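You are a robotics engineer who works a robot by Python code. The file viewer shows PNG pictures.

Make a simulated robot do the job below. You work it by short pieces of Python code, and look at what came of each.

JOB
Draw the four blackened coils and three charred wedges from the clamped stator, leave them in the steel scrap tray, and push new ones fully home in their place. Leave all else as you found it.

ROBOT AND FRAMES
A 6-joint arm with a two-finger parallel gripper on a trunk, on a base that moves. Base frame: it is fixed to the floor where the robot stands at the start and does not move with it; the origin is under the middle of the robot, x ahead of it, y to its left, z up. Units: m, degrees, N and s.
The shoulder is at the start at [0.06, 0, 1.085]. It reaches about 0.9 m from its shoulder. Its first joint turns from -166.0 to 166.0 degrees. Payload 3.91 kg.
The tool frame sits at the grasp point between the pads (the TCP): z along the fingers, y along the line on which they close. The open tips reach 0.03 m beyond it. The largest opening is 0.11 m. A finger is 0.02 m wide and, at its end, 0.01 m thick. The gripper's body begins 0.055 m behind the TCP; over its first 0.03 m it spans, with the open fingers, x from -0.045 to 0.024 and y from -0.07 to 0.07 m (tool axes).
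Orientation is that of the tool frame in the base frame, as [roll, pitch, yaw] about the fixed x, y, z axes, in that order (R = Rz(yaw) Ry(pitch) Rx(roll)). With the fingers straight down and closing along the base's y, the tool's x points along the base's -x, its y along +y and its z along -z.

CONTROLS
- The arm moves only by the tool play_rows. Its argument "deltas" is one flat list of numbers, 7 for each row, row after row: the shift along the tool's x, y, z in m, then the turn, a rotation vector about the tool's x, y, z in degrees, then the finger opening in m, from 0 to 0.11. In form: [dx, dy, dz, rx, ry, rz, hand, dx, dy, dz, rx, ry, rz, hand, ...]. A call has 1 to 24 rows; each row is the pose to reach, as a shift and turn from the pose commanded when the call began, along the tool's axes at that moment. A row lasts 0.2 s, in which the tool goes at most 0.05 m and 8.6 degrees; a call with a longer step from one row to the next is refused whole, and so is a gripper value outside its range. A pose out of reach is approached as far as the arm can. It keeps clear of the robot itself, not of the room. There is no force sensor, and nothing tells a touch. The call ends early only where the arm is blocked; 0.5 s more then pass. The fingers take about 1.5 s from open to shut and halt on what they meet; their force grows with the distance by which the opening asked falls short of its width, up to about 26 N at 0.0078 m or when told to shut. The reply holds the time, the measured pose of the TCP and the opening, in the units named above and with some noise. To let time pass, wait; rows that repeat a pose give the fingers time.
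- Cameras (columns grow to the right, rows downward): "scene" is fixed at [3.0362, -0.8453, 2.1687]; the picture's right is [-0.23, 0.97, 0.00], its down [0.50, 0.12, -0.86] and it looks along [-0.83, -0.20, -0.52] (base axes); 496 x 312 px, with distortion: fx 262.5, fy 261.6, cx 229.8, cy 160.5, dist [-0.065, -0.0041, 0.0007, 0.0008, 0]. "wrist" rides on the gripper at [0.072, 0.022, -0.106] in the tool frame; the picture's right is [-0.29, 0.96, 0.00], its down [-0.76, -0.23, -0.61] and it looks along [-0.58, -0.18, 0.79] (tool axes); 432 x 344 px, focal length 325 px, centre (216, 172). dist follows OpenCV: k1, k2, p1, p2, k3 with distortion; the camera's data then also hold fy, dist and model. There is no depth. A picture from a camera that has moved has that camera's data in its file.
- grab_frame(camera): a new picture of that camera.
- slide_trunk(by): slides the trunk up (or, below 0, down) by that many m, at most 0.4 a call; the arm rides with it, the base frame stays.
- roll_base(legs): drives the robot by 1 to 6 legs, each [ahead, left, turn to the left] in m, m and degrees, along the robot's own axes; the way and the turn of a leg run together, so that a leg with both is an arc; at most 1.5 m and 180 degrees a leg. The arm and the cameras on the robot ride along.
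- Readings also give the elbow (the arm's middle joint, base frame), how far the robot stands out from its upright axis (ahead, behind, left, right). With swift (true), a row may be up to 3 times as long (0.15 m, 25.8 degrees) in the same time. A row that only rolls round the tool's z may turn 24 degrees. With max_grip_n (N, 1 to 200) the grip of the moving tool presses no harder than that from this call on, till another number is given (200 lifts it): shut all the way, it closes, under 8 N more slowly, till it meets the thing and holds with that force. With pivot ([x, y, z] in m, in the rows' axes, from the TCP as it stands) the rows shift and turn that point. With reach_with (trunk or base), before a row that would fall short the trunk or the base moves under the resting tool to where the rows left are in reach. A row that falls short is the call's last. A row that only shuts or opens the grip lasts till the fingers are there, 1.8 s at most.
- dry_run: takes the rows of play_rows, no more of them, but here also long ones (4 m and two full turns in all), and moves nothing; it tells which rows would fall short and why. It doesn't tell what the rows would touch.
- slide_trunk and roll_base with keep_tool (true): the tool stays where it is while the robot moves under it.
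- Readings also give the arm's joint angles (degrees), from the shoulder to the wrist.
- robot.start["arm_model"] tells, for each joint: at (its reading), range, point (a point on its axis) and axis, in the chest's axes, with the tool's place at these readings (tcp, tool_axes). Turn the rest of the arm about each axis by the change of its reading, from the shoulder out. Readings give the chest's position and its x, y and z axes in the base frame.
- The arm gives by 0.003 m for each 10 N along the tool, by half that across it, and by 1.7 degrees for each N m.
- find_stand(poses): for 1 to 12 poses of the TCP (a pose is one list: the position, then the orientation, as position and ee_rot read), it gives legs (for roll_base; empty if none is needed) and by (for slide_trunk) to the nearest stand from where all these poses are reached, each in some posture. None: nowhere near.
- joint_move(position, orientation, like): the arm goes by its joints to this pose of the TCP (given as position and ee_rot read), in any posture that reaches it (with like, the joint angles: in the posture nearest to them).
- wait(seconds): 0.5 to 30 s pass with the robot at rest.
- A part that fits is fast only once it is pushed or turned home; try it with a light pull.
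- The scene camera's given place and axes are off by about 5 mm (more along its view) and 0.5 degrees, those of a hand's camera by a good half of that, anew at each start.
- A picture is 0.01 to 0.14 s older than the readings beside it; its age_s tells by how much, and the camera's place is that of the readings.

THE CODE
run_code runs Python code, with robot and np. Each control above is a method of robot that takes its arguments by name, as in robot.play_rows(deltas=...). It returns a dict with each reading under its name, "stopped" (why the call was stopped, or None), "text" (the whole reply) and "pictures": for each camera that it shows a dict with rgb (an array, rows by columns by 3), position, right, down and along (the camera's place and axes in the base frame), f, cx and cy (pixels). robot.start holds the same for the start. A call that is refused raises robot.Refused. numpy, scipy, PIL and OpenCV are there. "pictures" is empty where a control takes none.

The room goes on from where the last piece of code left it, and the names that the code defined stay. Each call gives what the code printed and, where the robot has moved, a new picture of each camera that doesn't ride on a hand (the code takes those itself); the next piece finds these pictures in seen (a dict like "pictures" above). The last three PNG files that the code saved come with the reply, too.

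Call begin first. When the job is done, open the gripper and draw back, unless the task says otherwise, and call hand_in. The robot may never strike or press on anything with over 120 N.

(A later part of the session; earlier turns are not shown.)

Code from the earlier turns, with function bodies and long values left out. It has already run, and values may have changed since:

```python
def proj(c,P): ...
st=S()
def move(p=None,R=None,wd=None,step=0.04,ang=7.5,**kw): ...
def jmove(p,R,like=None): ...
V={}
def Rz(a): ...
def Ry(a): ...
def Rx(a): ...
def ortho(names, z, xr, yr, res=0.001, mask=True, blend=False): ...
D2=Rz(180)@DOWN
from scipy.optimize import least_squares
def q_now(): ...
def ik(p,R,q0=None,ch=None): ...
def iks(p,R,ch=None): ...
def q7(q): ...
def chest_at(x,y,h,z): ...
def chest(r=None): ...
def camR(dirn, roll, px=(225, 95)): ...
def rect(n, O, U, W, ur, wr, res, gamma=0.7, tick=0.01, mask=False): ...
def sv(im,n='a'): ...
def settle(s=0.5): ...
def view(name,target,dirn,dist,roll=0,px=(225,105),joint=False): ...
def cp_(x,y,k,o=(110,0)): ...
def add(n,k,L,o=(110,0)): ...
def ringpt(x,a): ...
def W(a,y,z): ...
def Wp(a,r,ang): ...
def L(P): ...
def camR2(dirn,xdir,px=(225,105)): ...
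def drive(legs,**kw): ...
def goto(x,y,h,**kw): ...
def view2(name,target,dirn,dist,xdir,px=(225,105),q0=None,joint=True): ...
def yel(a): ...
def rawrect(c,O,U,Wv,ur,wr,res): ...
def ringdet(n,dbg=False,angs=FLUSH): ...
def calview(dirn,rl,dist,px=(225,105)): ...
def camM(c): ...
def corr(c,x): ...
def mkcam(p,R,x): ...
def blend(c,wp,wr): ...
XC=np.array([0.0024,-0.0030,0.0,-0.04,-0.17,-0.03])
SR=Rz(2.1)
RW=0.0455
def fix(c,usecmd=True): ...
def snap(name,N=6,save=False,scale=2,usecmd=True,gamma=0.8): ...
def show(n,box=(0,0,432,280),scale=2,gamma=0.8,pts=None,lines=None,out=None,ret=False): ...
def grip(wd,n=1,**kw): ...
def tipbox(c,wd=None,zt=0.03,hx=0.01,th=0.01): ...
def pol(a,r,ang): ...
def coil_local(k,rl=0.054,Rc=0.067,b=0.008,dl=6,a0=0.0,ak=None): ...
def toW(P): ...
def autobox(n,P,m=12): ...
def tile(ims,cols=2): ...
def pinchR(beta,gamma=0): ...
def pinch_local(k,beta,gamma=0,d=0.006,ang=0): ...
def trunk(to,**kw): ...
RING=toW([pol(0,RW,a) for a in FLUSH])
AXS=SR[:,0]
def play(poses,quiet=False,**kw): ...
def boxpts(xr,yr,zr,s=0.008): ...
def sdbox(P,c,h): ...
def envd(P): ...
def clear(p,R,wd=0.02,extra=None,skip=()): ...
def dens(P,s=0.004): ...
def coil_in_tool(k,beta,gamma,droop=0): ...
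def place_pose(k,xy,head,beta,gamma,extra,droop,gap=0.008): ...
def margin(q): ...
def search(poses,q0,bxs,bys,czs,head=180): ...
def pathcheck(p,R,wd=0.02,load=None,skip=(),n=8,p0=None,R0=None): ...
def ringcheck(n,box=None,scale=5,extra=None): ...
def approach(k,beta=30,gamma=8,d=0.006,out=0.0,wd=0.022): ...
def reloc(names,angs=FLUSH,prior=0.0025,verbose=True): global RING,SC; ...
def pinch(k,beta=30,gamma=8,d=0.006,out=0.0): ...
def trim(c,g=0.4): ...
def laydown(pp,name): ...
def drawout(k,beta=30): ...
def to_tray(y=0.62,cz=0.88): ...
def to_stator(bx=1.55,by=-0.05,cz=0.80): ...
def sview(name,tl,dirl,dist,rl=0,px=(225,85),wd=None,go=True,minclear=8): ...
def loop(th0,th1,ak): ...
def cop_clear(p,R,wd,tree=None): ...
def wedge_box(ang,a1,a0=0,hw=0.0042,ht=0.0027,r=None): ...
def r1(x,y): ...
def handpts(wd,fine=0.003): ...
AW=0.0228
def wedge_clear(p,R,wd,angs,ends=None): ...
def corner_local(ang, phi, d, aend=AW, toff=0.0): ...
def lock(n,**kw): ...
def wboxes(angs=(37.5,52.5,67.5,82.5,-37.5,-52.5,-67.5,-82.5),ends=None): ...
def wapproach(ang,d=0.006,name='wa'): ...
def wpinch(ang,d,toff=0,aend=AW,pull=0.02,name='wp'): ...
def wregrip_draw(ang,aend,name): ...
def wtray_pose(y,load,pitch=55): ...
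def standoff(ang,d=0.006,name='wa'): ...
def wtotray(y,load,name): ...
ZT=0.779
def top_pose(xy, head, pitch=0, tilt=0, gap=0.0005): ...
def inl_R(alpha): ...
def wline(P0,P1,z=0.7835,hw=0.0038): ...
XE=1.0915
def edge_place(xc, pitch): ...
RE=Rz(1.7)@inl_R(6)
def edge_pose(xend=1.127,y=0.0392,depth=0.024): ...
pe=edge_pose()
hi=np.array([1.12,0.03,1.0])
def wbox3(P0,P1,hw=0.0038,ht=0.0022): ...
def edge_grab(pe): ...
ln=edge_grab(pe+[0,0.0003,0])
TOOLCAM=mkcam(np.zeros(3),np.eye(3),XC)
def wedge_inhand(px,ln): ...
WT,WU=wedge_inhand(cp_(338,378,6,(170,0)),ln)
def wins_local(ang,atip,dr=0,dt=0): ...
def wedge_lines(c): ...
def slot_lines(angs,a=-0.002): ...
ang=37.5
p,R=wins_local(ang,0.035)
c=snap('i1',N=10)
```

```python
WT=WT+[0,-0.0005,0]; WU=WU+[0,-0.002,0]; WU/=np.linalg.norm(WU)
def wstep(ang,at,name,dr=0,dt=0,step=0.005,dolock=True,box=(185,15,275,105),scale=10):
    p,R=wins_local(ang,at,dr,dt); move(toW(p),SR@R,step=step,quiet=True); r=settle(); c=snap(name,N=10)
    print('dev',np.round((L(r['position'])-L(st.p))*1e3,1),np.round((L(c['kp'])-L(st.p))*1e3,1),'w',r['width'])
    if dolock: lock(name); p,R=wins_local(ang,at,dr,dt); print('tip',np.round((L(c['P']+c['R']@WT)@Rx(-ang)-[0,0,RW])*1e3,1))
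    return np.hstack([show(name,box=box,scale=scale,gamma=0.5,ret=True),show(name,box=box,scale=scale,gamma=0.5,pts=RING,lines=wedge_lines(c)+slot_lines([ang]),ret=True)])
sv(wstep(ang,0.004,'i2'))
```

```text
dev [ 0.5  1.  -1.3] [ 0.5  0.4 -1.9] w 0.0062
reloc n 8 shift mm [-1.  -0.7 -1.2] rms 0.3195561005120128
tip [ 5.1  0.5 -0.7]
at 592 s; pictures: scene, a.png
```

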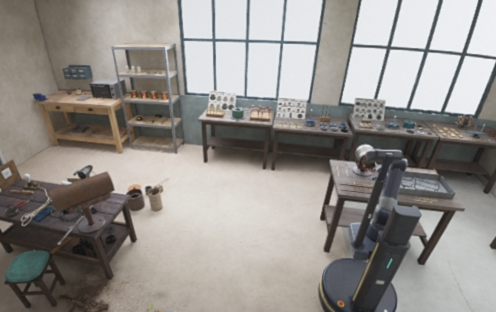

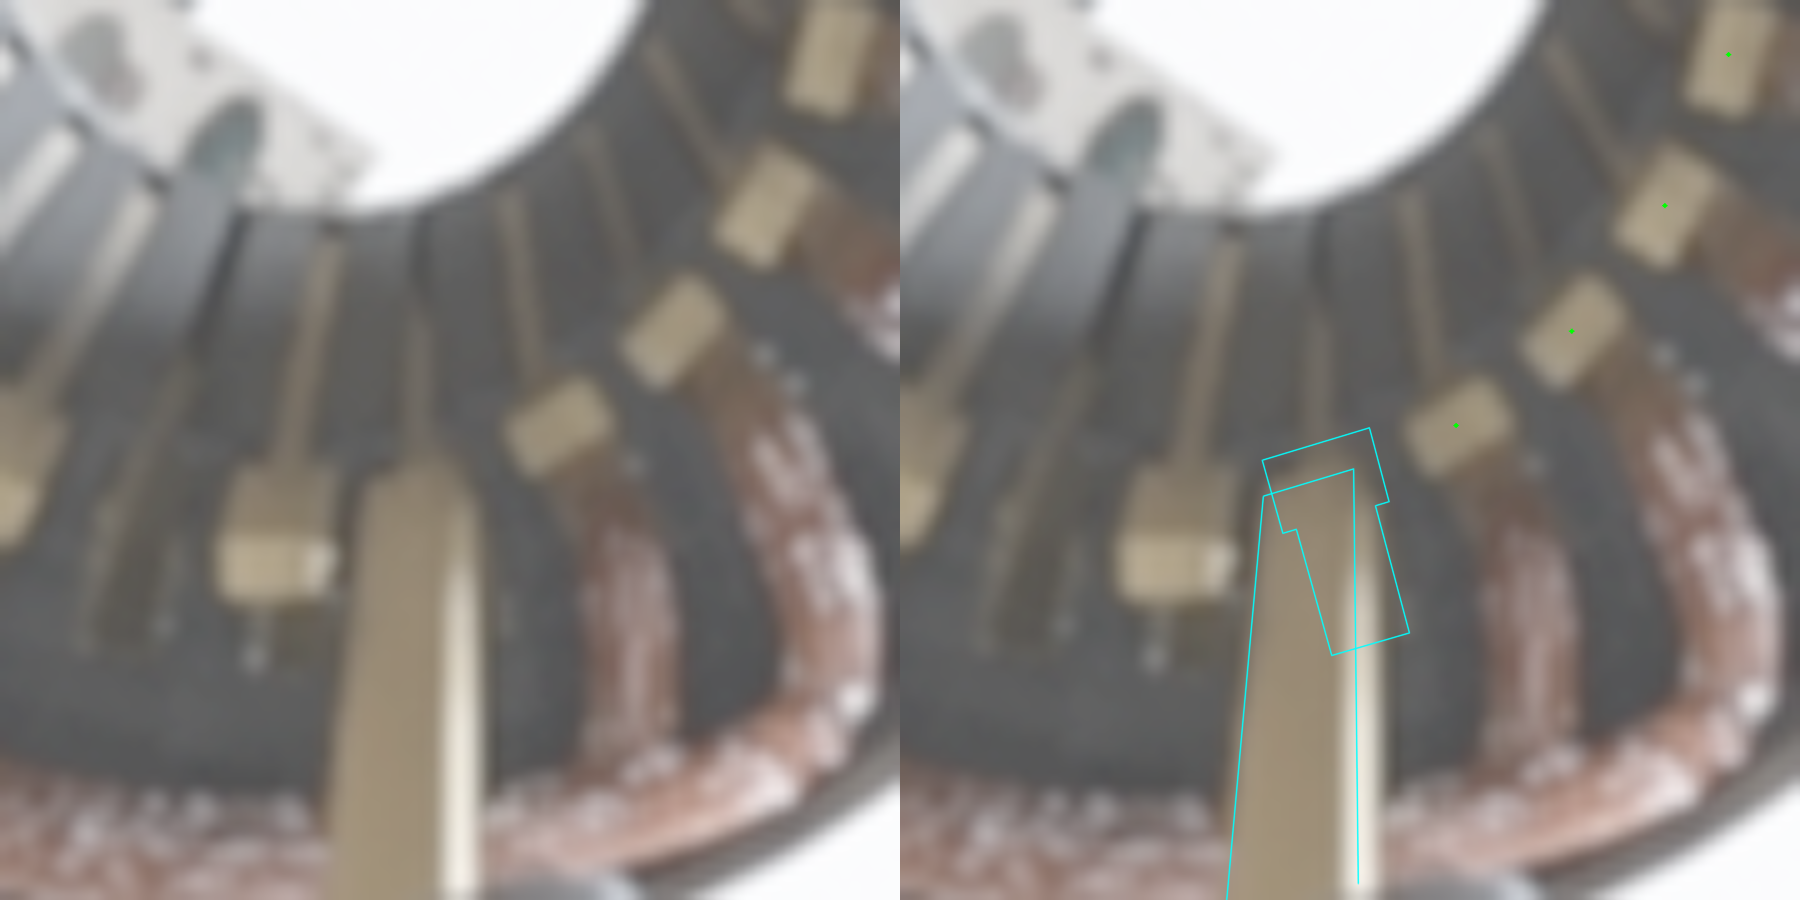

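```python
a=wstep(ang,0.002,'i3',dr=0.0002); b=wstep(ang,-0.014,'i4',dr=0.0002,step=0.002,dolock=False)
sv(tile([show(n,box=(185,15,285,165),scale=7,gamma=0.5,ret=True) for n in ('i3','i4')]))
```

```text
dev [0.3 2.4 0.9] [0.4 1.8 0.4] w 0.0062
reloc n 8 shift mm [-0.9  0.4 -1.2] rms 0.3219282042296666
tip [2.2 0.2 1.8]
dev [-0.9 -0.5  1.1] [ 0.4 -1.3 -0.8] w 0.0062
at 595 s; pictures: scene, a.png
```

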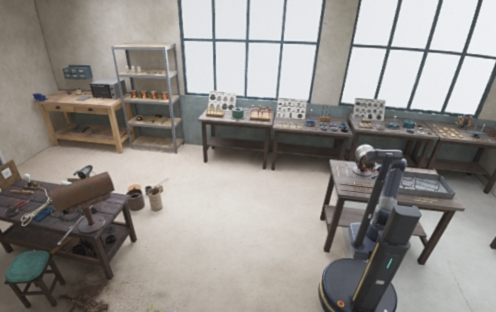

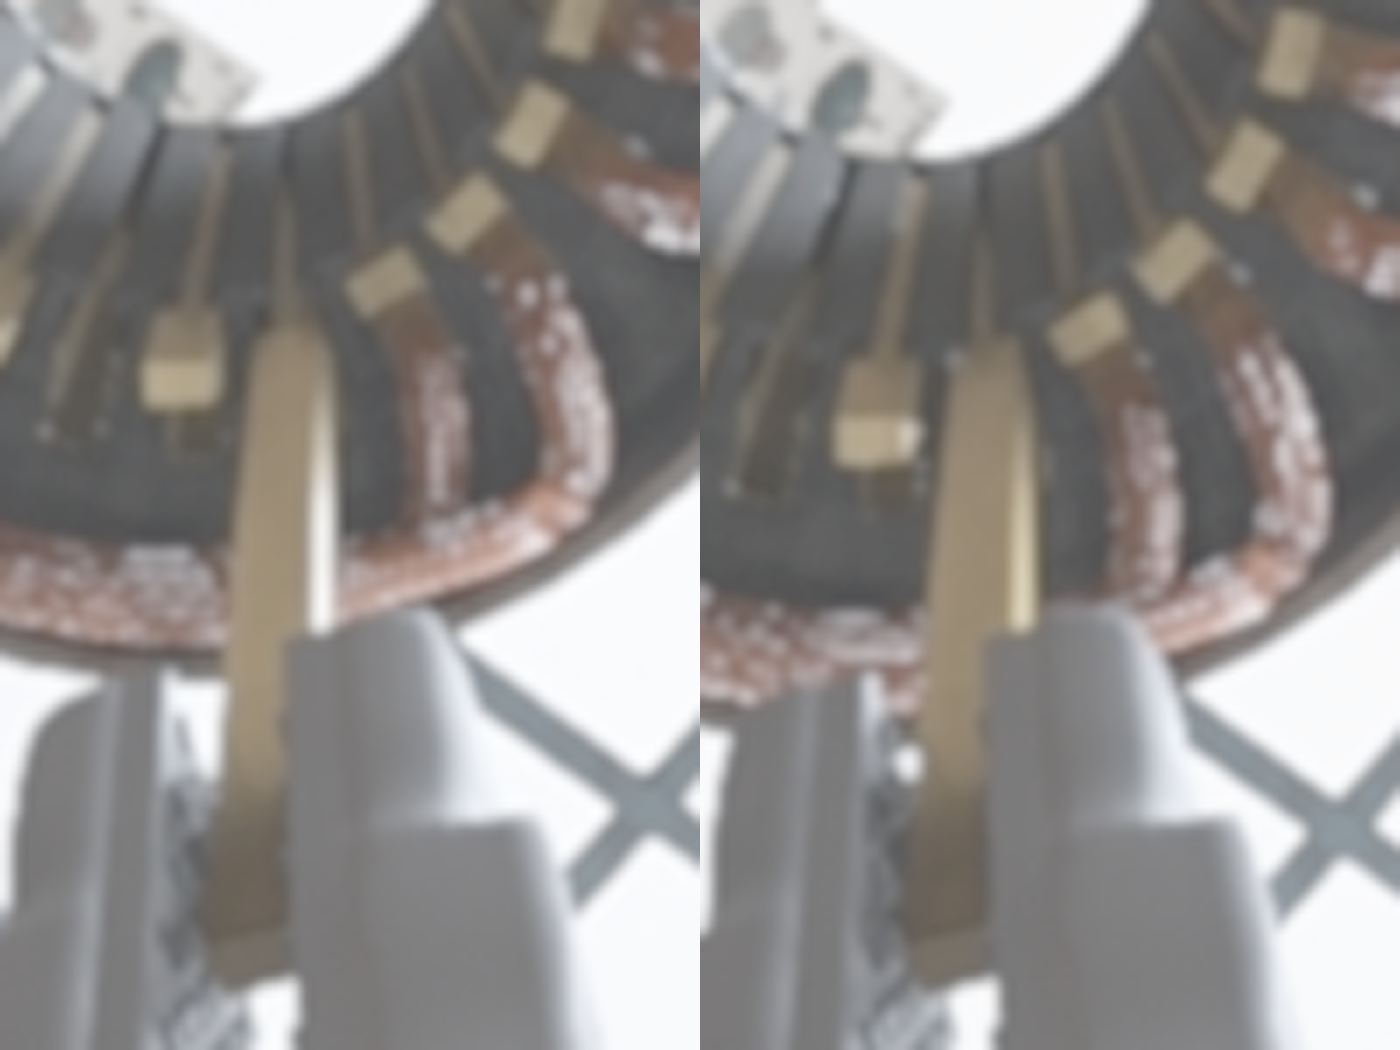

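```python
def feed(ang,ats,pre):
    ims=[]
    for at in ats:
        n=pre+'%d'%abs(at*1000); wstep(ang,at,n,step=0.005,dolock=False); trim(V[n],0.3); ims.append(show(n,box=(185,15,285,165),scale=5,gamma=0.5,ret=True))
    return ims
ims=feed(ang,(-0.04,-0.07,-0.095),'i5')
grip(0.012); settle(); move(st.p+AXS*0.04,step=0.008,quiet=True); settle(); snap('i6'); ims.append(show('i6',box=(185,15,285,165),scale=5,gamma=0.5,ret=True))
sv(tile(ims,4))
```

```text
dev [ 0.1 -0.3  0.2] [-0.6 -1.4 -0.3] w 0.0062
dev [-0.6 -0.4 -0. ] [ 0.  -1.1  0. ] w 0.0062
dev [ 0.6 -1.  -1.3] [ 1.2  0.2 -1.5] w 0.0062
at 604 s; pictures: scene, a.png
```

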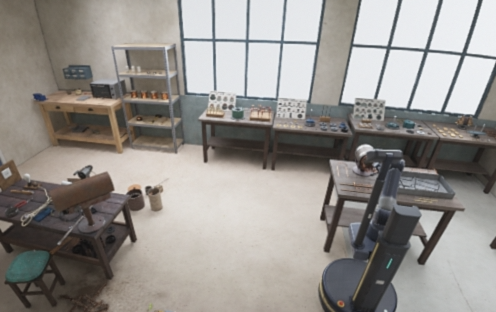

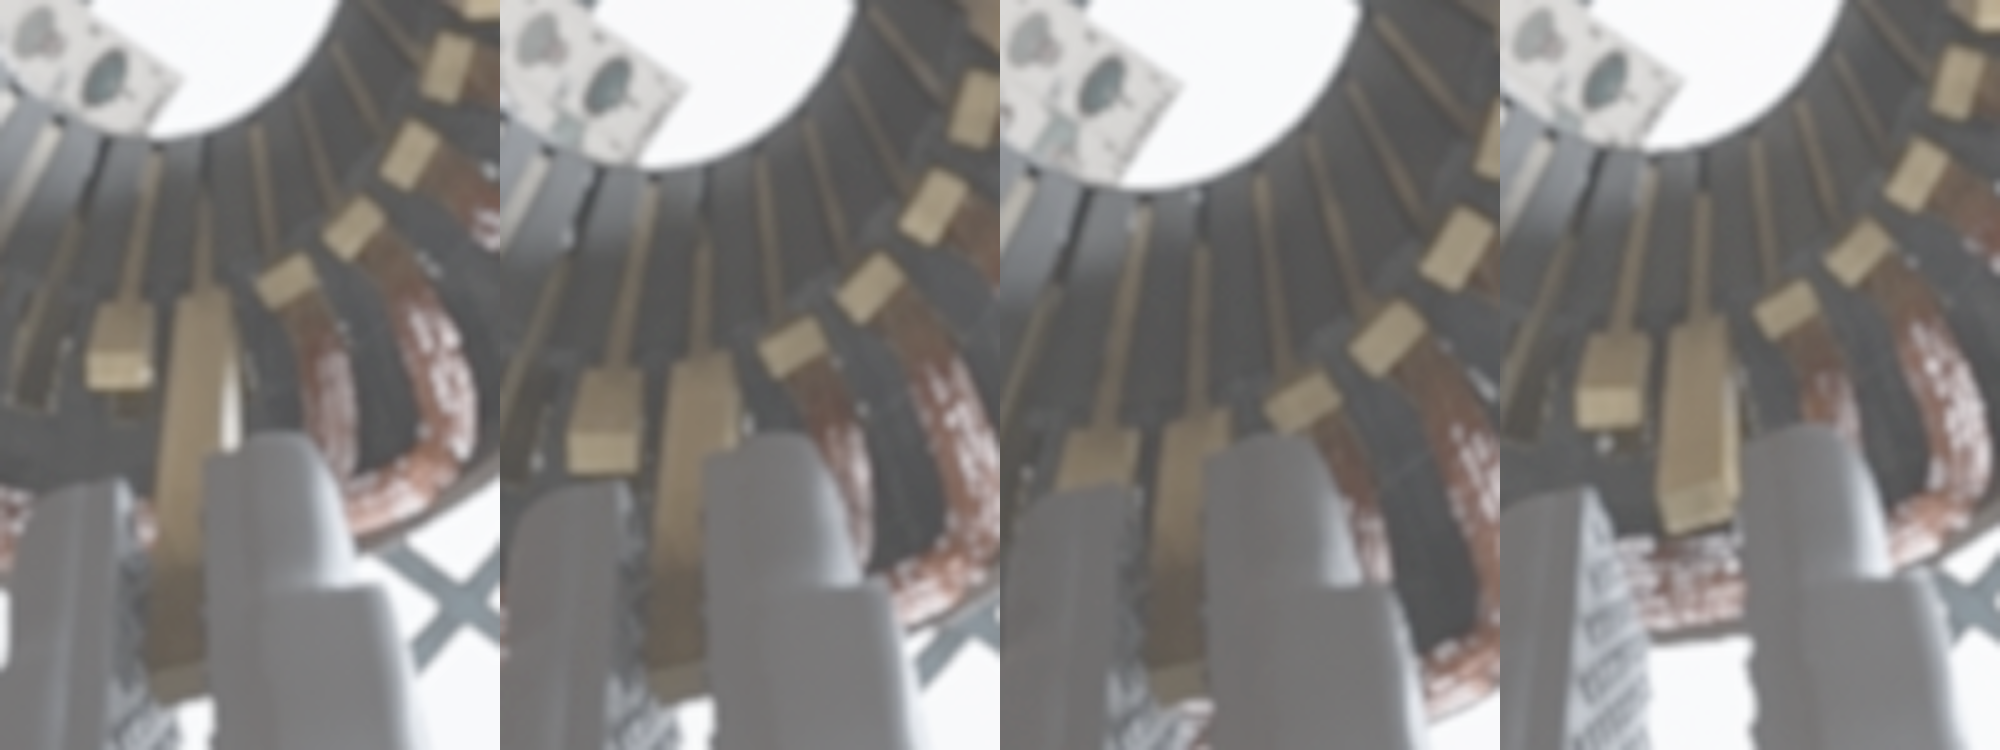

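```python
def push_local(ang,atip,r=0.0435,dt=0):
    er=pol(0,1,ang); R=np.stack([-er,np.cross([-1.,0,0],-er),[-1.,0,0]],1)
    return pol(atip,r,ang)+pol(0,dt,ang+90)-R[:,2]*0.03,R
def wpush(ang,a0,name,over=0.002,dt=0):
    grip(0.0); p,R=push_local(ang,a0,dt=dt); move(toW(p),SR@R,step=0.01,quiet=True); settle(); c=snap(name+'a',N=10); lock(name+'a')
    p,R=push_local(ang,AW-over,dt=dt); print('cop',cop_clear(toW(p),SR@R,0.0))
    move(toW(p+[0.012,0,0]),SR@R,step=0.005,quiet=True); r=settle(); c=snap(name+'b'); print('a tip',(L(c['tp']+c['R'][:,2]*0.03)[0]+L(c['kp']+c['R'][:,2]*0.03)[0])/2,'cmd',AW-over+0.012)
    move(toW(p),SR@R,step=0.002,quiet=True); r=settle(); c=snap(name+'c',usecmd=False); print('a tip',(L(c['tp']+c['R'][:,2]*0.03)[0]+L(c['kp']+c['R'][:,2]*0.03)[0])/2,'cmd',AW-over)
    move(toW(p+[0.05,0,0]),SR@R,step=0.01,quiet=True); settle(); c=snap(name+'d',N=10); lock(name+'d')
    show(name+'d',box=(150,10,310,130),scale=7,gamma=0.5,lines=wboxes(),out='a')
wpush(37.5,0.075,'u1')
```

```text
reloc n 8 shift mm [-0.4  0.5 -0.7] rms 0.7337541360138768
cop 5.4
a tip 0.03327486895704364 cmd 0.032799999999999996
a tip 0.02459565086883566 cmd 0.0208
reloc n 8 shift mm [-0.  -0.4 -0.6] rms 0.6876333675059156
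at 612 s; pictures: scene, a.png
```

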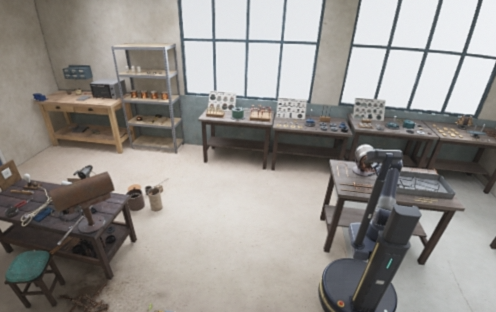

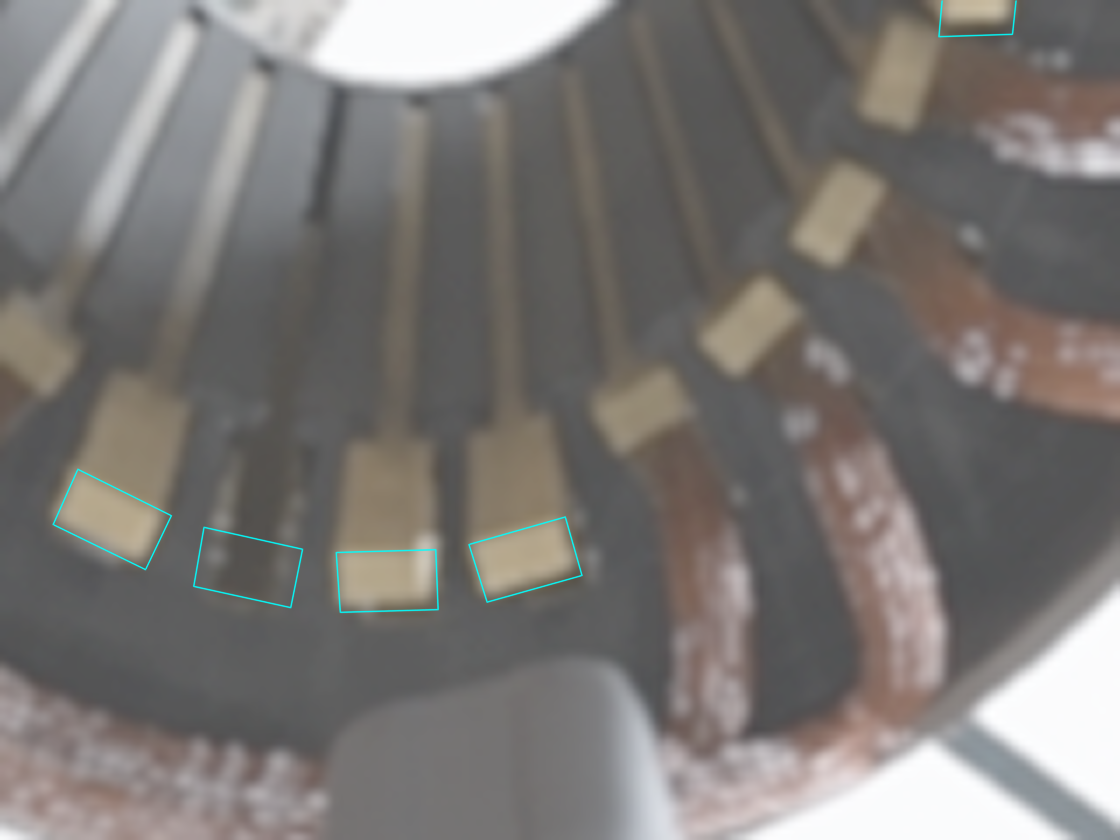

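```python
move(st.p+AXS*0.10,quiet=True); move([1.05,-0.02,1.02],RE,quiet=True)
Rv=Ry(10)@D2; pv=np.array([1.10,0.0,1.02]); q,e=ik(pv,Rv,[10,10,90,0,60,0]); jmove(pv,Rv,q7(q))
goto(1.50,0.22,180); grip(0.11)
view2('n4',[1.045,0.33,0.78],[0,0.3,-1],0.25,[0,-1,0],px=(225,100),joint=False); trim(V['n4'],0.7)
view2('n5',[1.03,0.45,0.78],[0,0.55,-1],0.25,[0,-1,0],px=(225,100),joint=False); trim(V['n5'],0.5)
sv(np.vstack([ortho([n],0.7835,(0.97,1.10),(0.26,0.54),res=0.0002) for n in ('n4','n5')]))
```

```text
t 618.1 p [1.0995, -0.0002, 1.0212] e [-179.6, 9.8, -0.1] w 0.0001 j [16.6, 19.1, 0.0, 79.9, 3.2, 71.6, -17.3] stop None
base [1.4967, 0.2181, -179.4] None
t 620.4 p [1.0019, 0.3215, 1.022] e [-179.7, 9.9, 0.6] w 0.0001 j [15.2, 18.6, 0.0, 80.3, 2.5, 71.5, -15.8] stop None
t 625.9 p [1.0544, 0.3139, 0.9042] e [173.8, -7.6, -89.9] w 0.1101 j [19.6, 21.7, 0.0, 98.4, 10.9, 56.8, 65.6] stop None
t 627.5 p [1.0406, 0.4109, 0.8983] e [173.9, 4.1, -90.0] w 0.1101 j [26.3, 27.0, 0.0, 91.9, -1.2, 53.8, 64.6] stop None
at 628 s; pictures: scene, a.png
```

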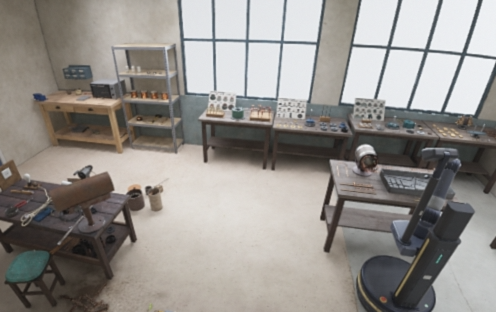

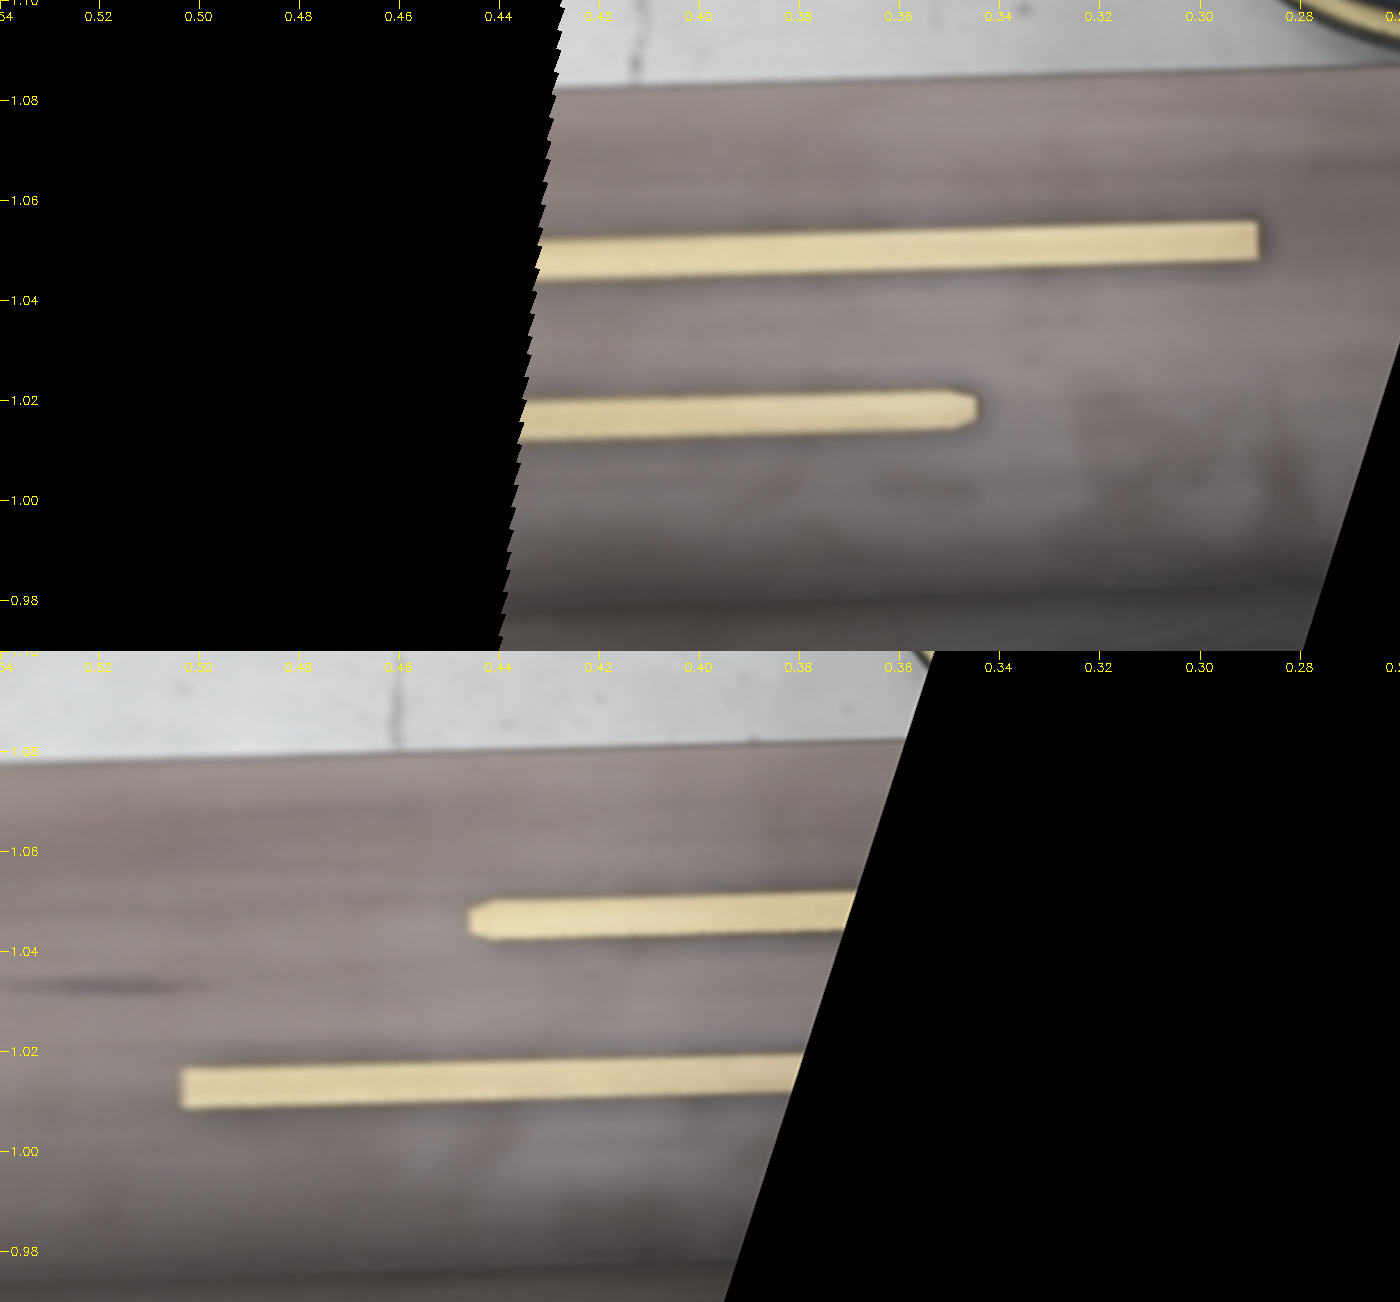

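```python
def wedge_pick(P0,P1,name,xc=0.018):
    P0=np.array(P0);P1=np.array(P1); u=(P1-P0)/np.linalg.norm(P1-P0); hd=np.degrees(np.arctan2(u[1],u[0]))
    p,R=top_pose(P0+u*xc,hd,2,0,gap=0.0002); print(clear(p,R,0.018,skip=('table',)),np.round(ik(p,R)[0]))
    move(np.r_[st.p[:2],max(st.p[2],0.91)],quiet=True); move(p+[0,0,0.10],R,wd=0.018,quiet=True); settle(); trim(snap('tmp',N=1),0.6)
    move(p+[0,0,0.015],R,step=0.02,quiet=True); settle(); c=snap(name+'0'); trim(c,0.5)
    move(p,R,step=0.005,quiet=True); r=settle(); print((np.array(r['position'])-st.p)*1e3); snap(name+'1'); grip(0.0); r=settle(); print(r['width'])
    move(p+[0,0,0.02],step=0.007,quiet=True); r=settle(); print(r['width']); snap(name+'2')
    sv(tile([show(name+i,box=(170,20,300,210),scale=4,ret=True,gamma=0.6,lines=[wline(P0,P1)] if i=='0' else None) for i in '012'],3),'b')
    return r['width']>0.004
def edge_place(xc,pitch,y,name):
    p,R=top_pose((XE-0.03*(y-0.04)+0.036-xc,y),181.7,pitch,0,gap=0.0010)
    move(np.r_[st.p[:2],0.90],quiet=True); mid=np.array([1.12,(st.p[1]+y)/2,0.91]); print(np.round(ik(p,R)[0]))
    move(p+[0,0,0.10],R,quiet=True); move(p+[0,0,0.02],R,step=0.03,quiet=True); settle(); trim(snap('tmp',N=1),0.6)
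    move(p,R,step=0.005); r=settle(); grip(0.017); settle(); snap(name+'1')
    move(p+[0,0,0.04],step=0.015,quiet=True)
    view2(name,[1.085,0.04,0.78],[-0.45,0,-1],0.27,[1,0,0],px=(225,75),joint=False); trim(V[name])
    sv(ortho([name],0.7835,(1.0,1.16),(-0.03,0.11),res=0.0002))
if wedge_pick((1.0512,0.2885),(1.0468,0.446),'pa'): edge_place(0.018,2,0.062,'ea2')
```

```text
[(12, 'body', 'tray'), (38, 'fing', 'tray'), (41, 'back', 'tray'), (45, 'cam', 'tray')] [ 12.  34. 101.  -3.  45.  79.]
[-1.8266  1.6536  0.8693]
0.0061
0.0061
[-26.  29. 108.  -1.  41.  25.]
t 643.0 p [1.1094, 0.0613, 0.8098] e [179.9, 2.2, 1.6] w 0.0061 j [-24.7, 29.2, 0.0, 108.5, -1.2, 40.2, 24.6] stop None
t 646.5 p [1.1166, 0.0543, 0.923] e [175.2, 3.7, 0.1] w 0.017 j [-24.5, 13.9, 0.0, 104.2, 3.3, 56.5, 23.1] stop None
at 647 s; pictures: scene, b.png, a.png
```

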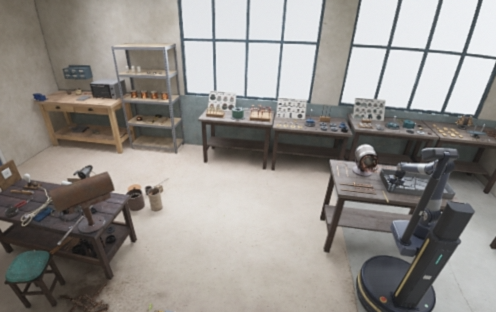

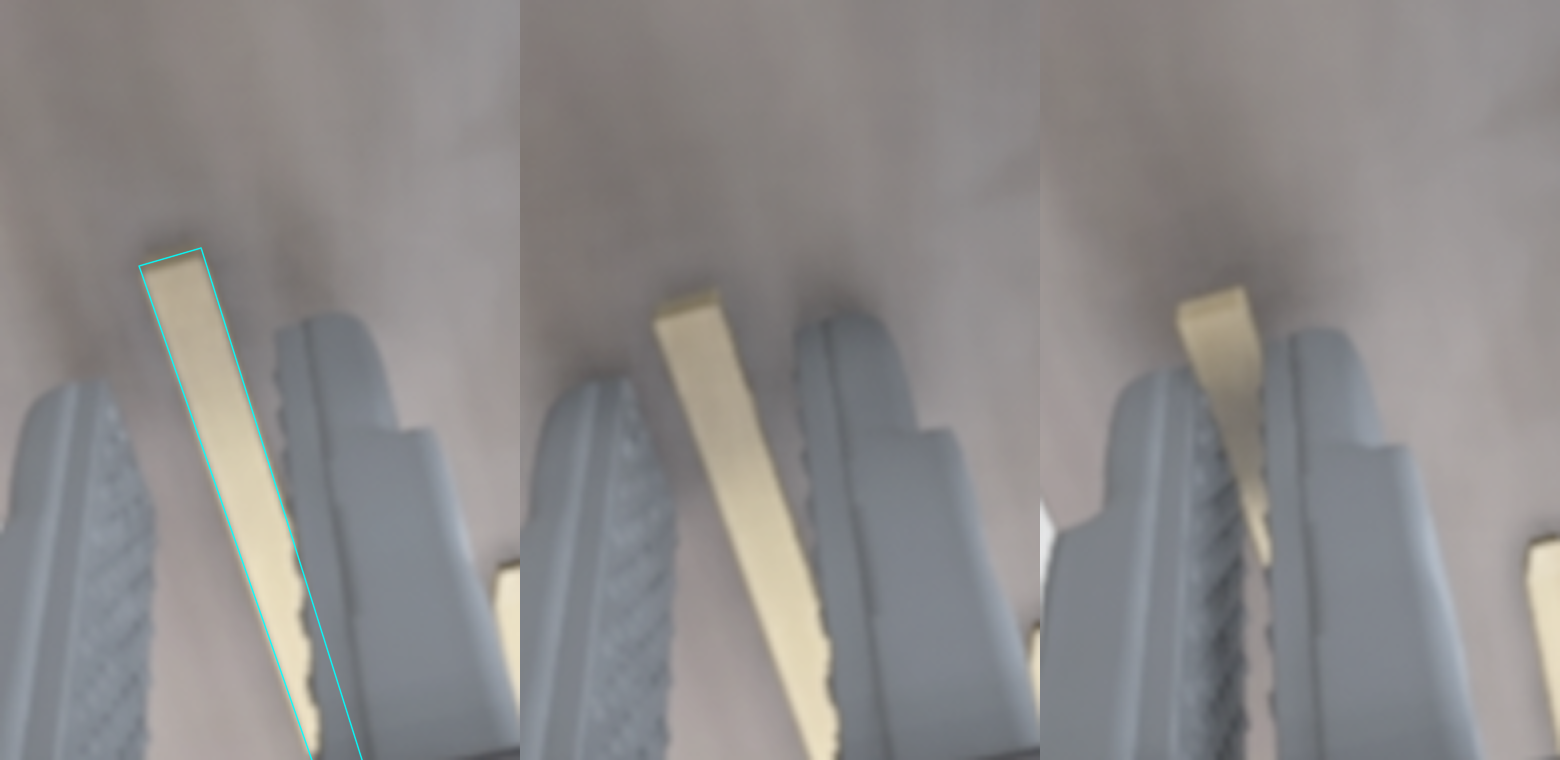

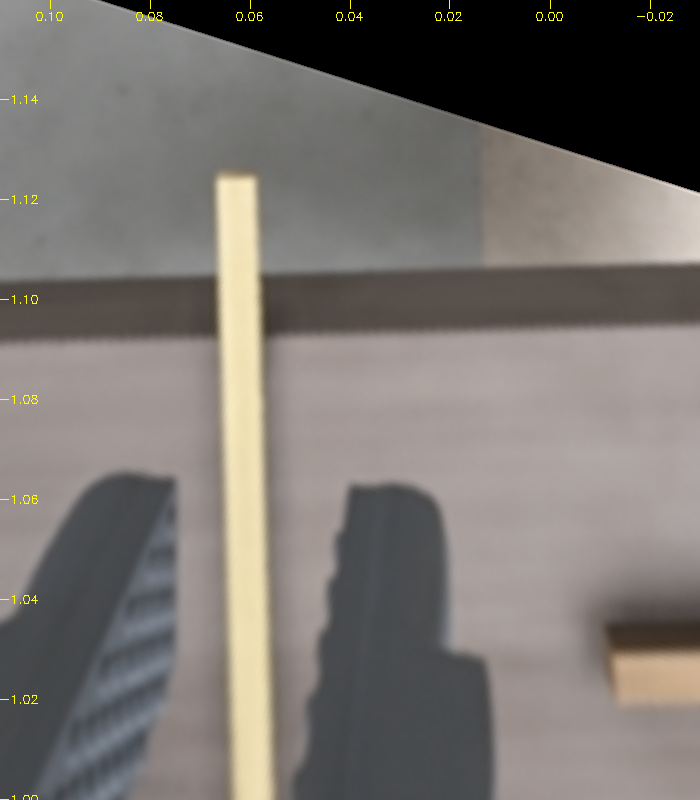

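```python
if wedge_pick((1.0133,0.5035),(1.0175,0.345),'pb'): edge_place(0.018,2,0.020,'eb2')
```

```text
[(6, 'fing', 'tray'), (12, 'body', 'tray'), (41, 'back', 'tray'), (49, 'cam', 'tray')] [  33.   46.   77.    2.   58. -125.]
[1.6509 1.5471 0.7693]
0.006
0.006
[-31.  31. 104.  -1.  43.  31.]
t 665.0 p [1.1105, 0.0199, 0.8106] e [180.0, 2.2, 1.8] w 0.006 j [-30.7, 31.2, 0.0, 105.0, -1.6, 42.0, 30.7] stop None
t 668.7 p [1.1172, 0.052, 0.925] e [175.3, 3.9, 0.1] w 0.0171 j [-24.8, 13.7, 0.0, 104.0, 3.2, 56.8, 23.6] stop None
at 669 s; pictures: scene, b.png, a.png
```

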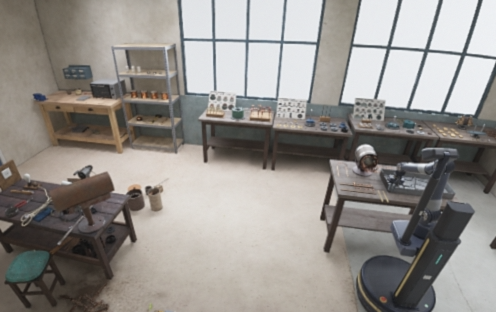

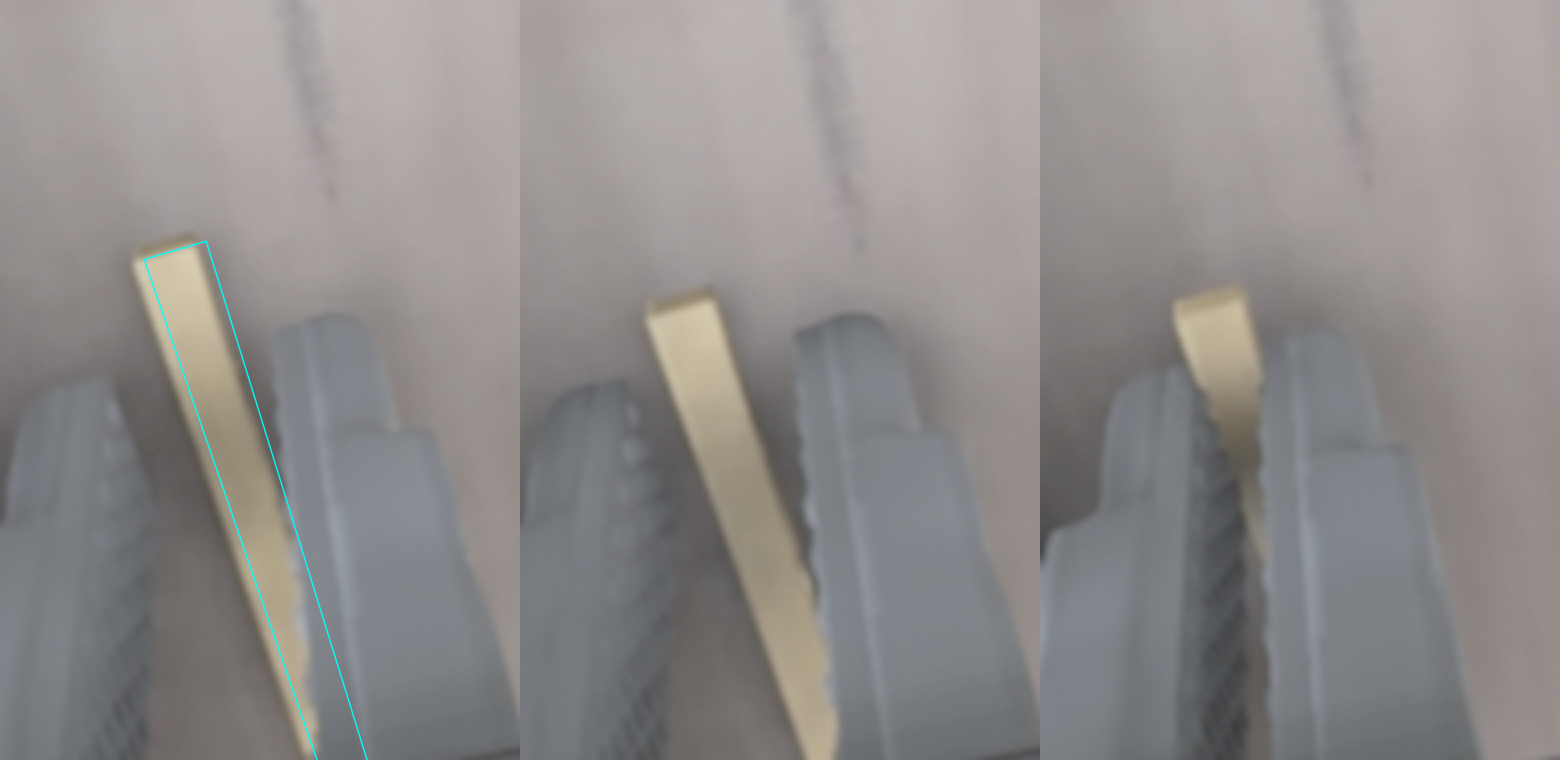

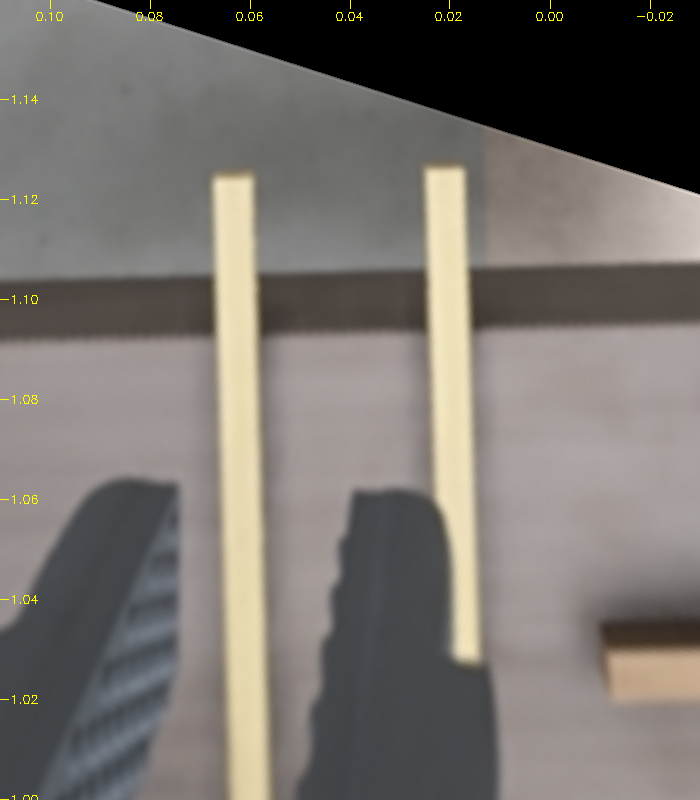

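```python
move([1.05,0.2,1.02],Ry(20)@D2,quiet=True)
goto(1.59,0.2,180); goto(1.60,-0.11,180)
q,e=ik(hi,RE,[30,20,120,-40,-50,10]); jmove(hi,RE,q7(q))
def edge_approach(xe,ye):
    pe=edge_pose(xe,ye)
    move(pe+[0.05,0,0.08],RE,wd=0.022,quiet=True); settle(); trim(snap('tmp',N=1),0.6)
    move(pe+[0.04,0.0,0],RE,step=0.02); settle(); c=snap('ea'); trim(c,0.5)
    show('ea',box=(150,0,330,200),scale=5,gamma=0.6,lines=wbox3((xe,ye,ZT+0.0022),(1.0915,ye-0.001,ZT+0.0022))+tipbox(c),out='a'); return pe
pe=edge_approach(1.126,0.0208)
```

```text
base [1.5923, 0.1983, 179.9] None
t 672.5 p [1.1426, 0.1843, 1.0206] e [-179.9, 19.9, -0.5] w 0.0171 j [-2.4, 4.4, 0.0, 98.4, -1.1, 57.4, 3.3] stop None
base [1.6001, -0.1082, -179.4] None
t 674.8 p [1.1516, -0.1247, 1.0202] e [-179.8, 19.9, -0.1] w 0.0171 j [-0.5, 4.3, 0.0, 98.2, 0.2, 57.6, 1.0] stop None
t 678.5 p [1.1198, 0.0294, 0.9998] e [-179.0, 84.0, 2.7] w 0.0171 j [35.8, 18.2, 0.0, 124.3, -46.8, -55.6, 26.9] stop None
t 681.5 p [1.1706, 0.0215, 0.7826] e [-178.0, 84.0, 3.7] w 0.0221 j [41.4, 66.2, 0.0, 126.3, -42.5, -93.2, -8.1] stop None
at 682 s; pictures: scene, a.png
```

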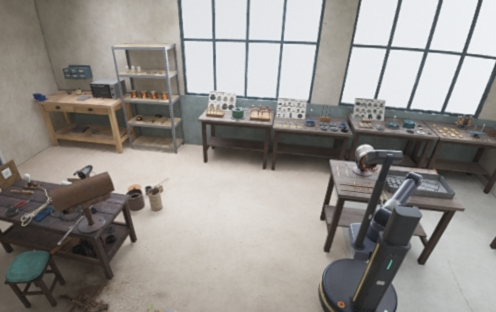

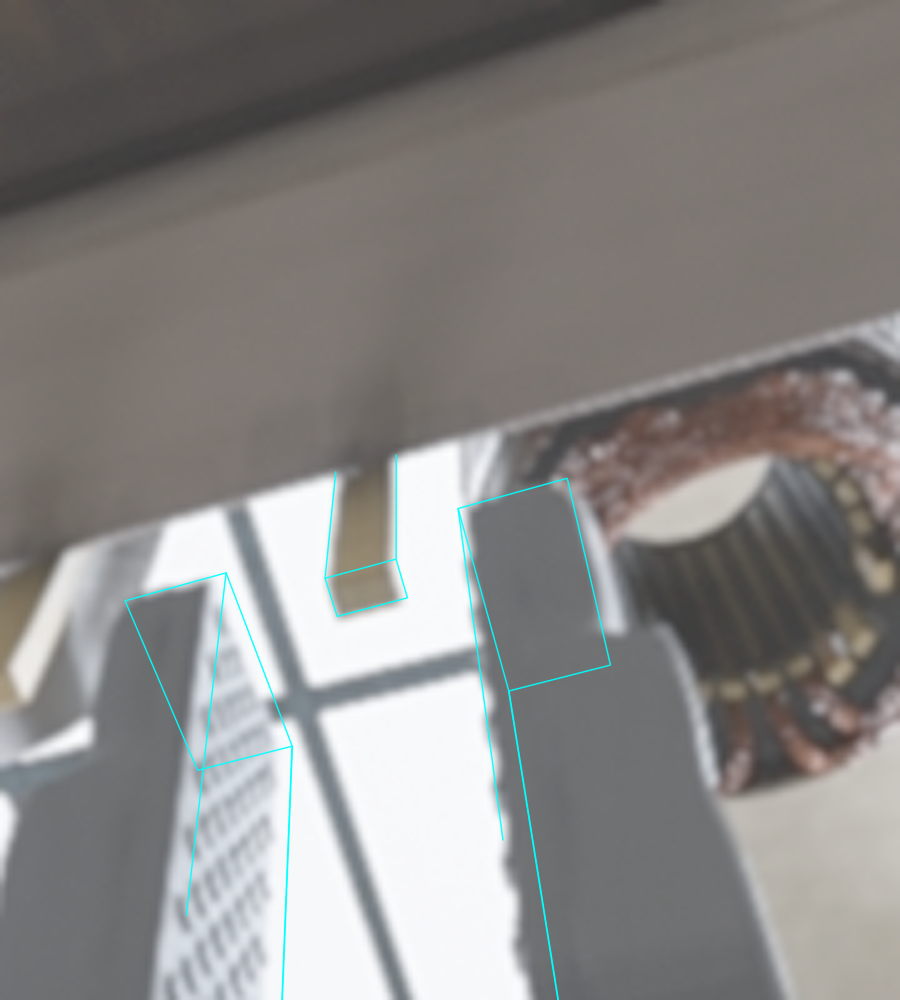

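```python
def edge_grab(pe):
    move(pe,RE,wd=0.02,step=0.008,quiet=True); settle(); grip(0.0); r=settle(); print('w',r['width'])
    move(pe+[0.0,0,0.02],step=0.007,quiet=True); move(pe+[0.02,0,0.10],step=0.02,quiet=True); move([1.08,-0.01,1.0],step=0.03); settle(); c=snap('h1'); trim(c,0.6)
    sv(np.hstack([show('h1',box=(195,35,265,165),scale=8,lines=l,ret=True) for l in (None,wedge_lines(c))]))
edge_grab(pe)
```

```text
w 0.0065
t 688.7 p [1.0796, -0.0108, 0.9997] e [179.9, 84.1, 1.6] w 0.0065 j [24.3, 20.0, 0.0, 121.6, -33.9, -50.4, 20.9] stop None
at 689 s; pictures: scene, a.png
```

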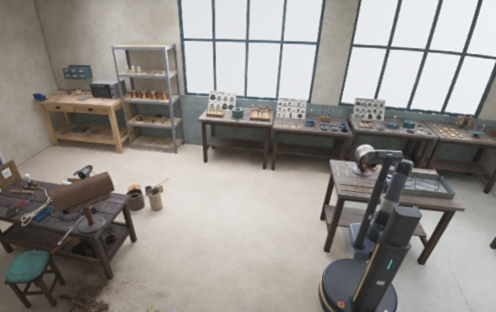

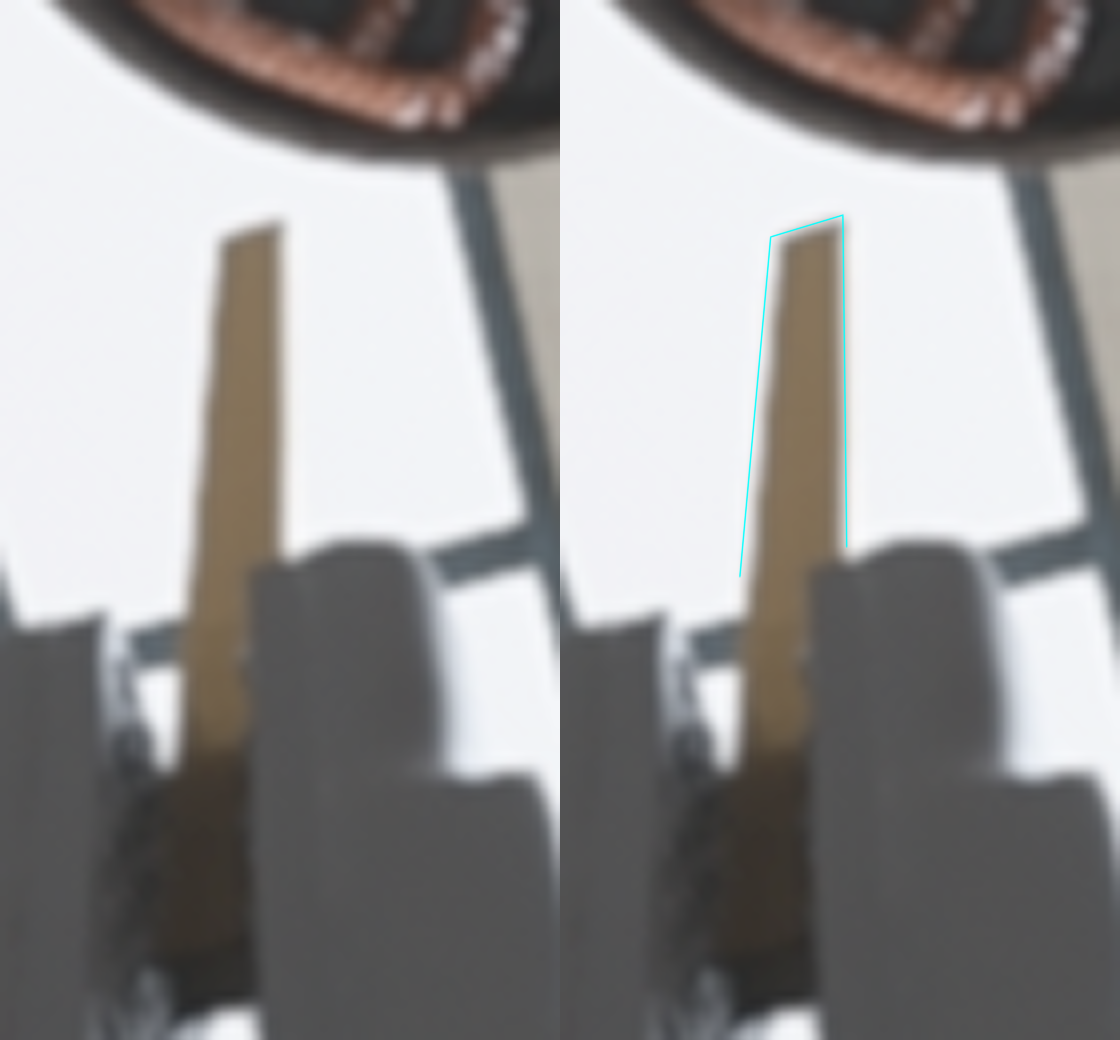

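```python
def setwedge(px):
    global WT,WU
    WT,WU=wedge_inhand(px,ln); WT=WT+[0,-0.0005,0]; WU=WU+[0,-0.002,0]; WU/=np.linalg.norm(WU)
setwedge(cp_(252,231,8,(195,35)))
ang=67.5
def wline_up(ang,pre):
    p,R=wins_local(ang,0.10); move(toW(p),SR@R,quiet=True); settle(); trim(snap('tmp',N=1),0.7)
    a=wstep(ang,0.045,pre+'1',step=0.015); b=wstep(ang,0.028,pre+'2'); sv(b)
wline_up(ang,'j')
```

```text
u [-0.1186 -0.0002  0.9929] tip [-0.0175 -0.      0.163 ]
dev [ 0.3  1.9 -0.2] [-0.4 -0.1 -1.4] w 0.0065
reloc n 9 shift mm [-1.6 -0.3  0.3] rms 0.6138303000976466
tip [46.5  1.7 -0.6]
dev [-0.1 -0.2 -0.1] [-0.4 -0.3 -0.6] w 0.0065
reloc n 9 shift mm [-0.7  0.  -0.8] rms 0.4261706897487571
tip [27.  -2.1  0.1]
at 696 s; pictures: scene, a.png
```

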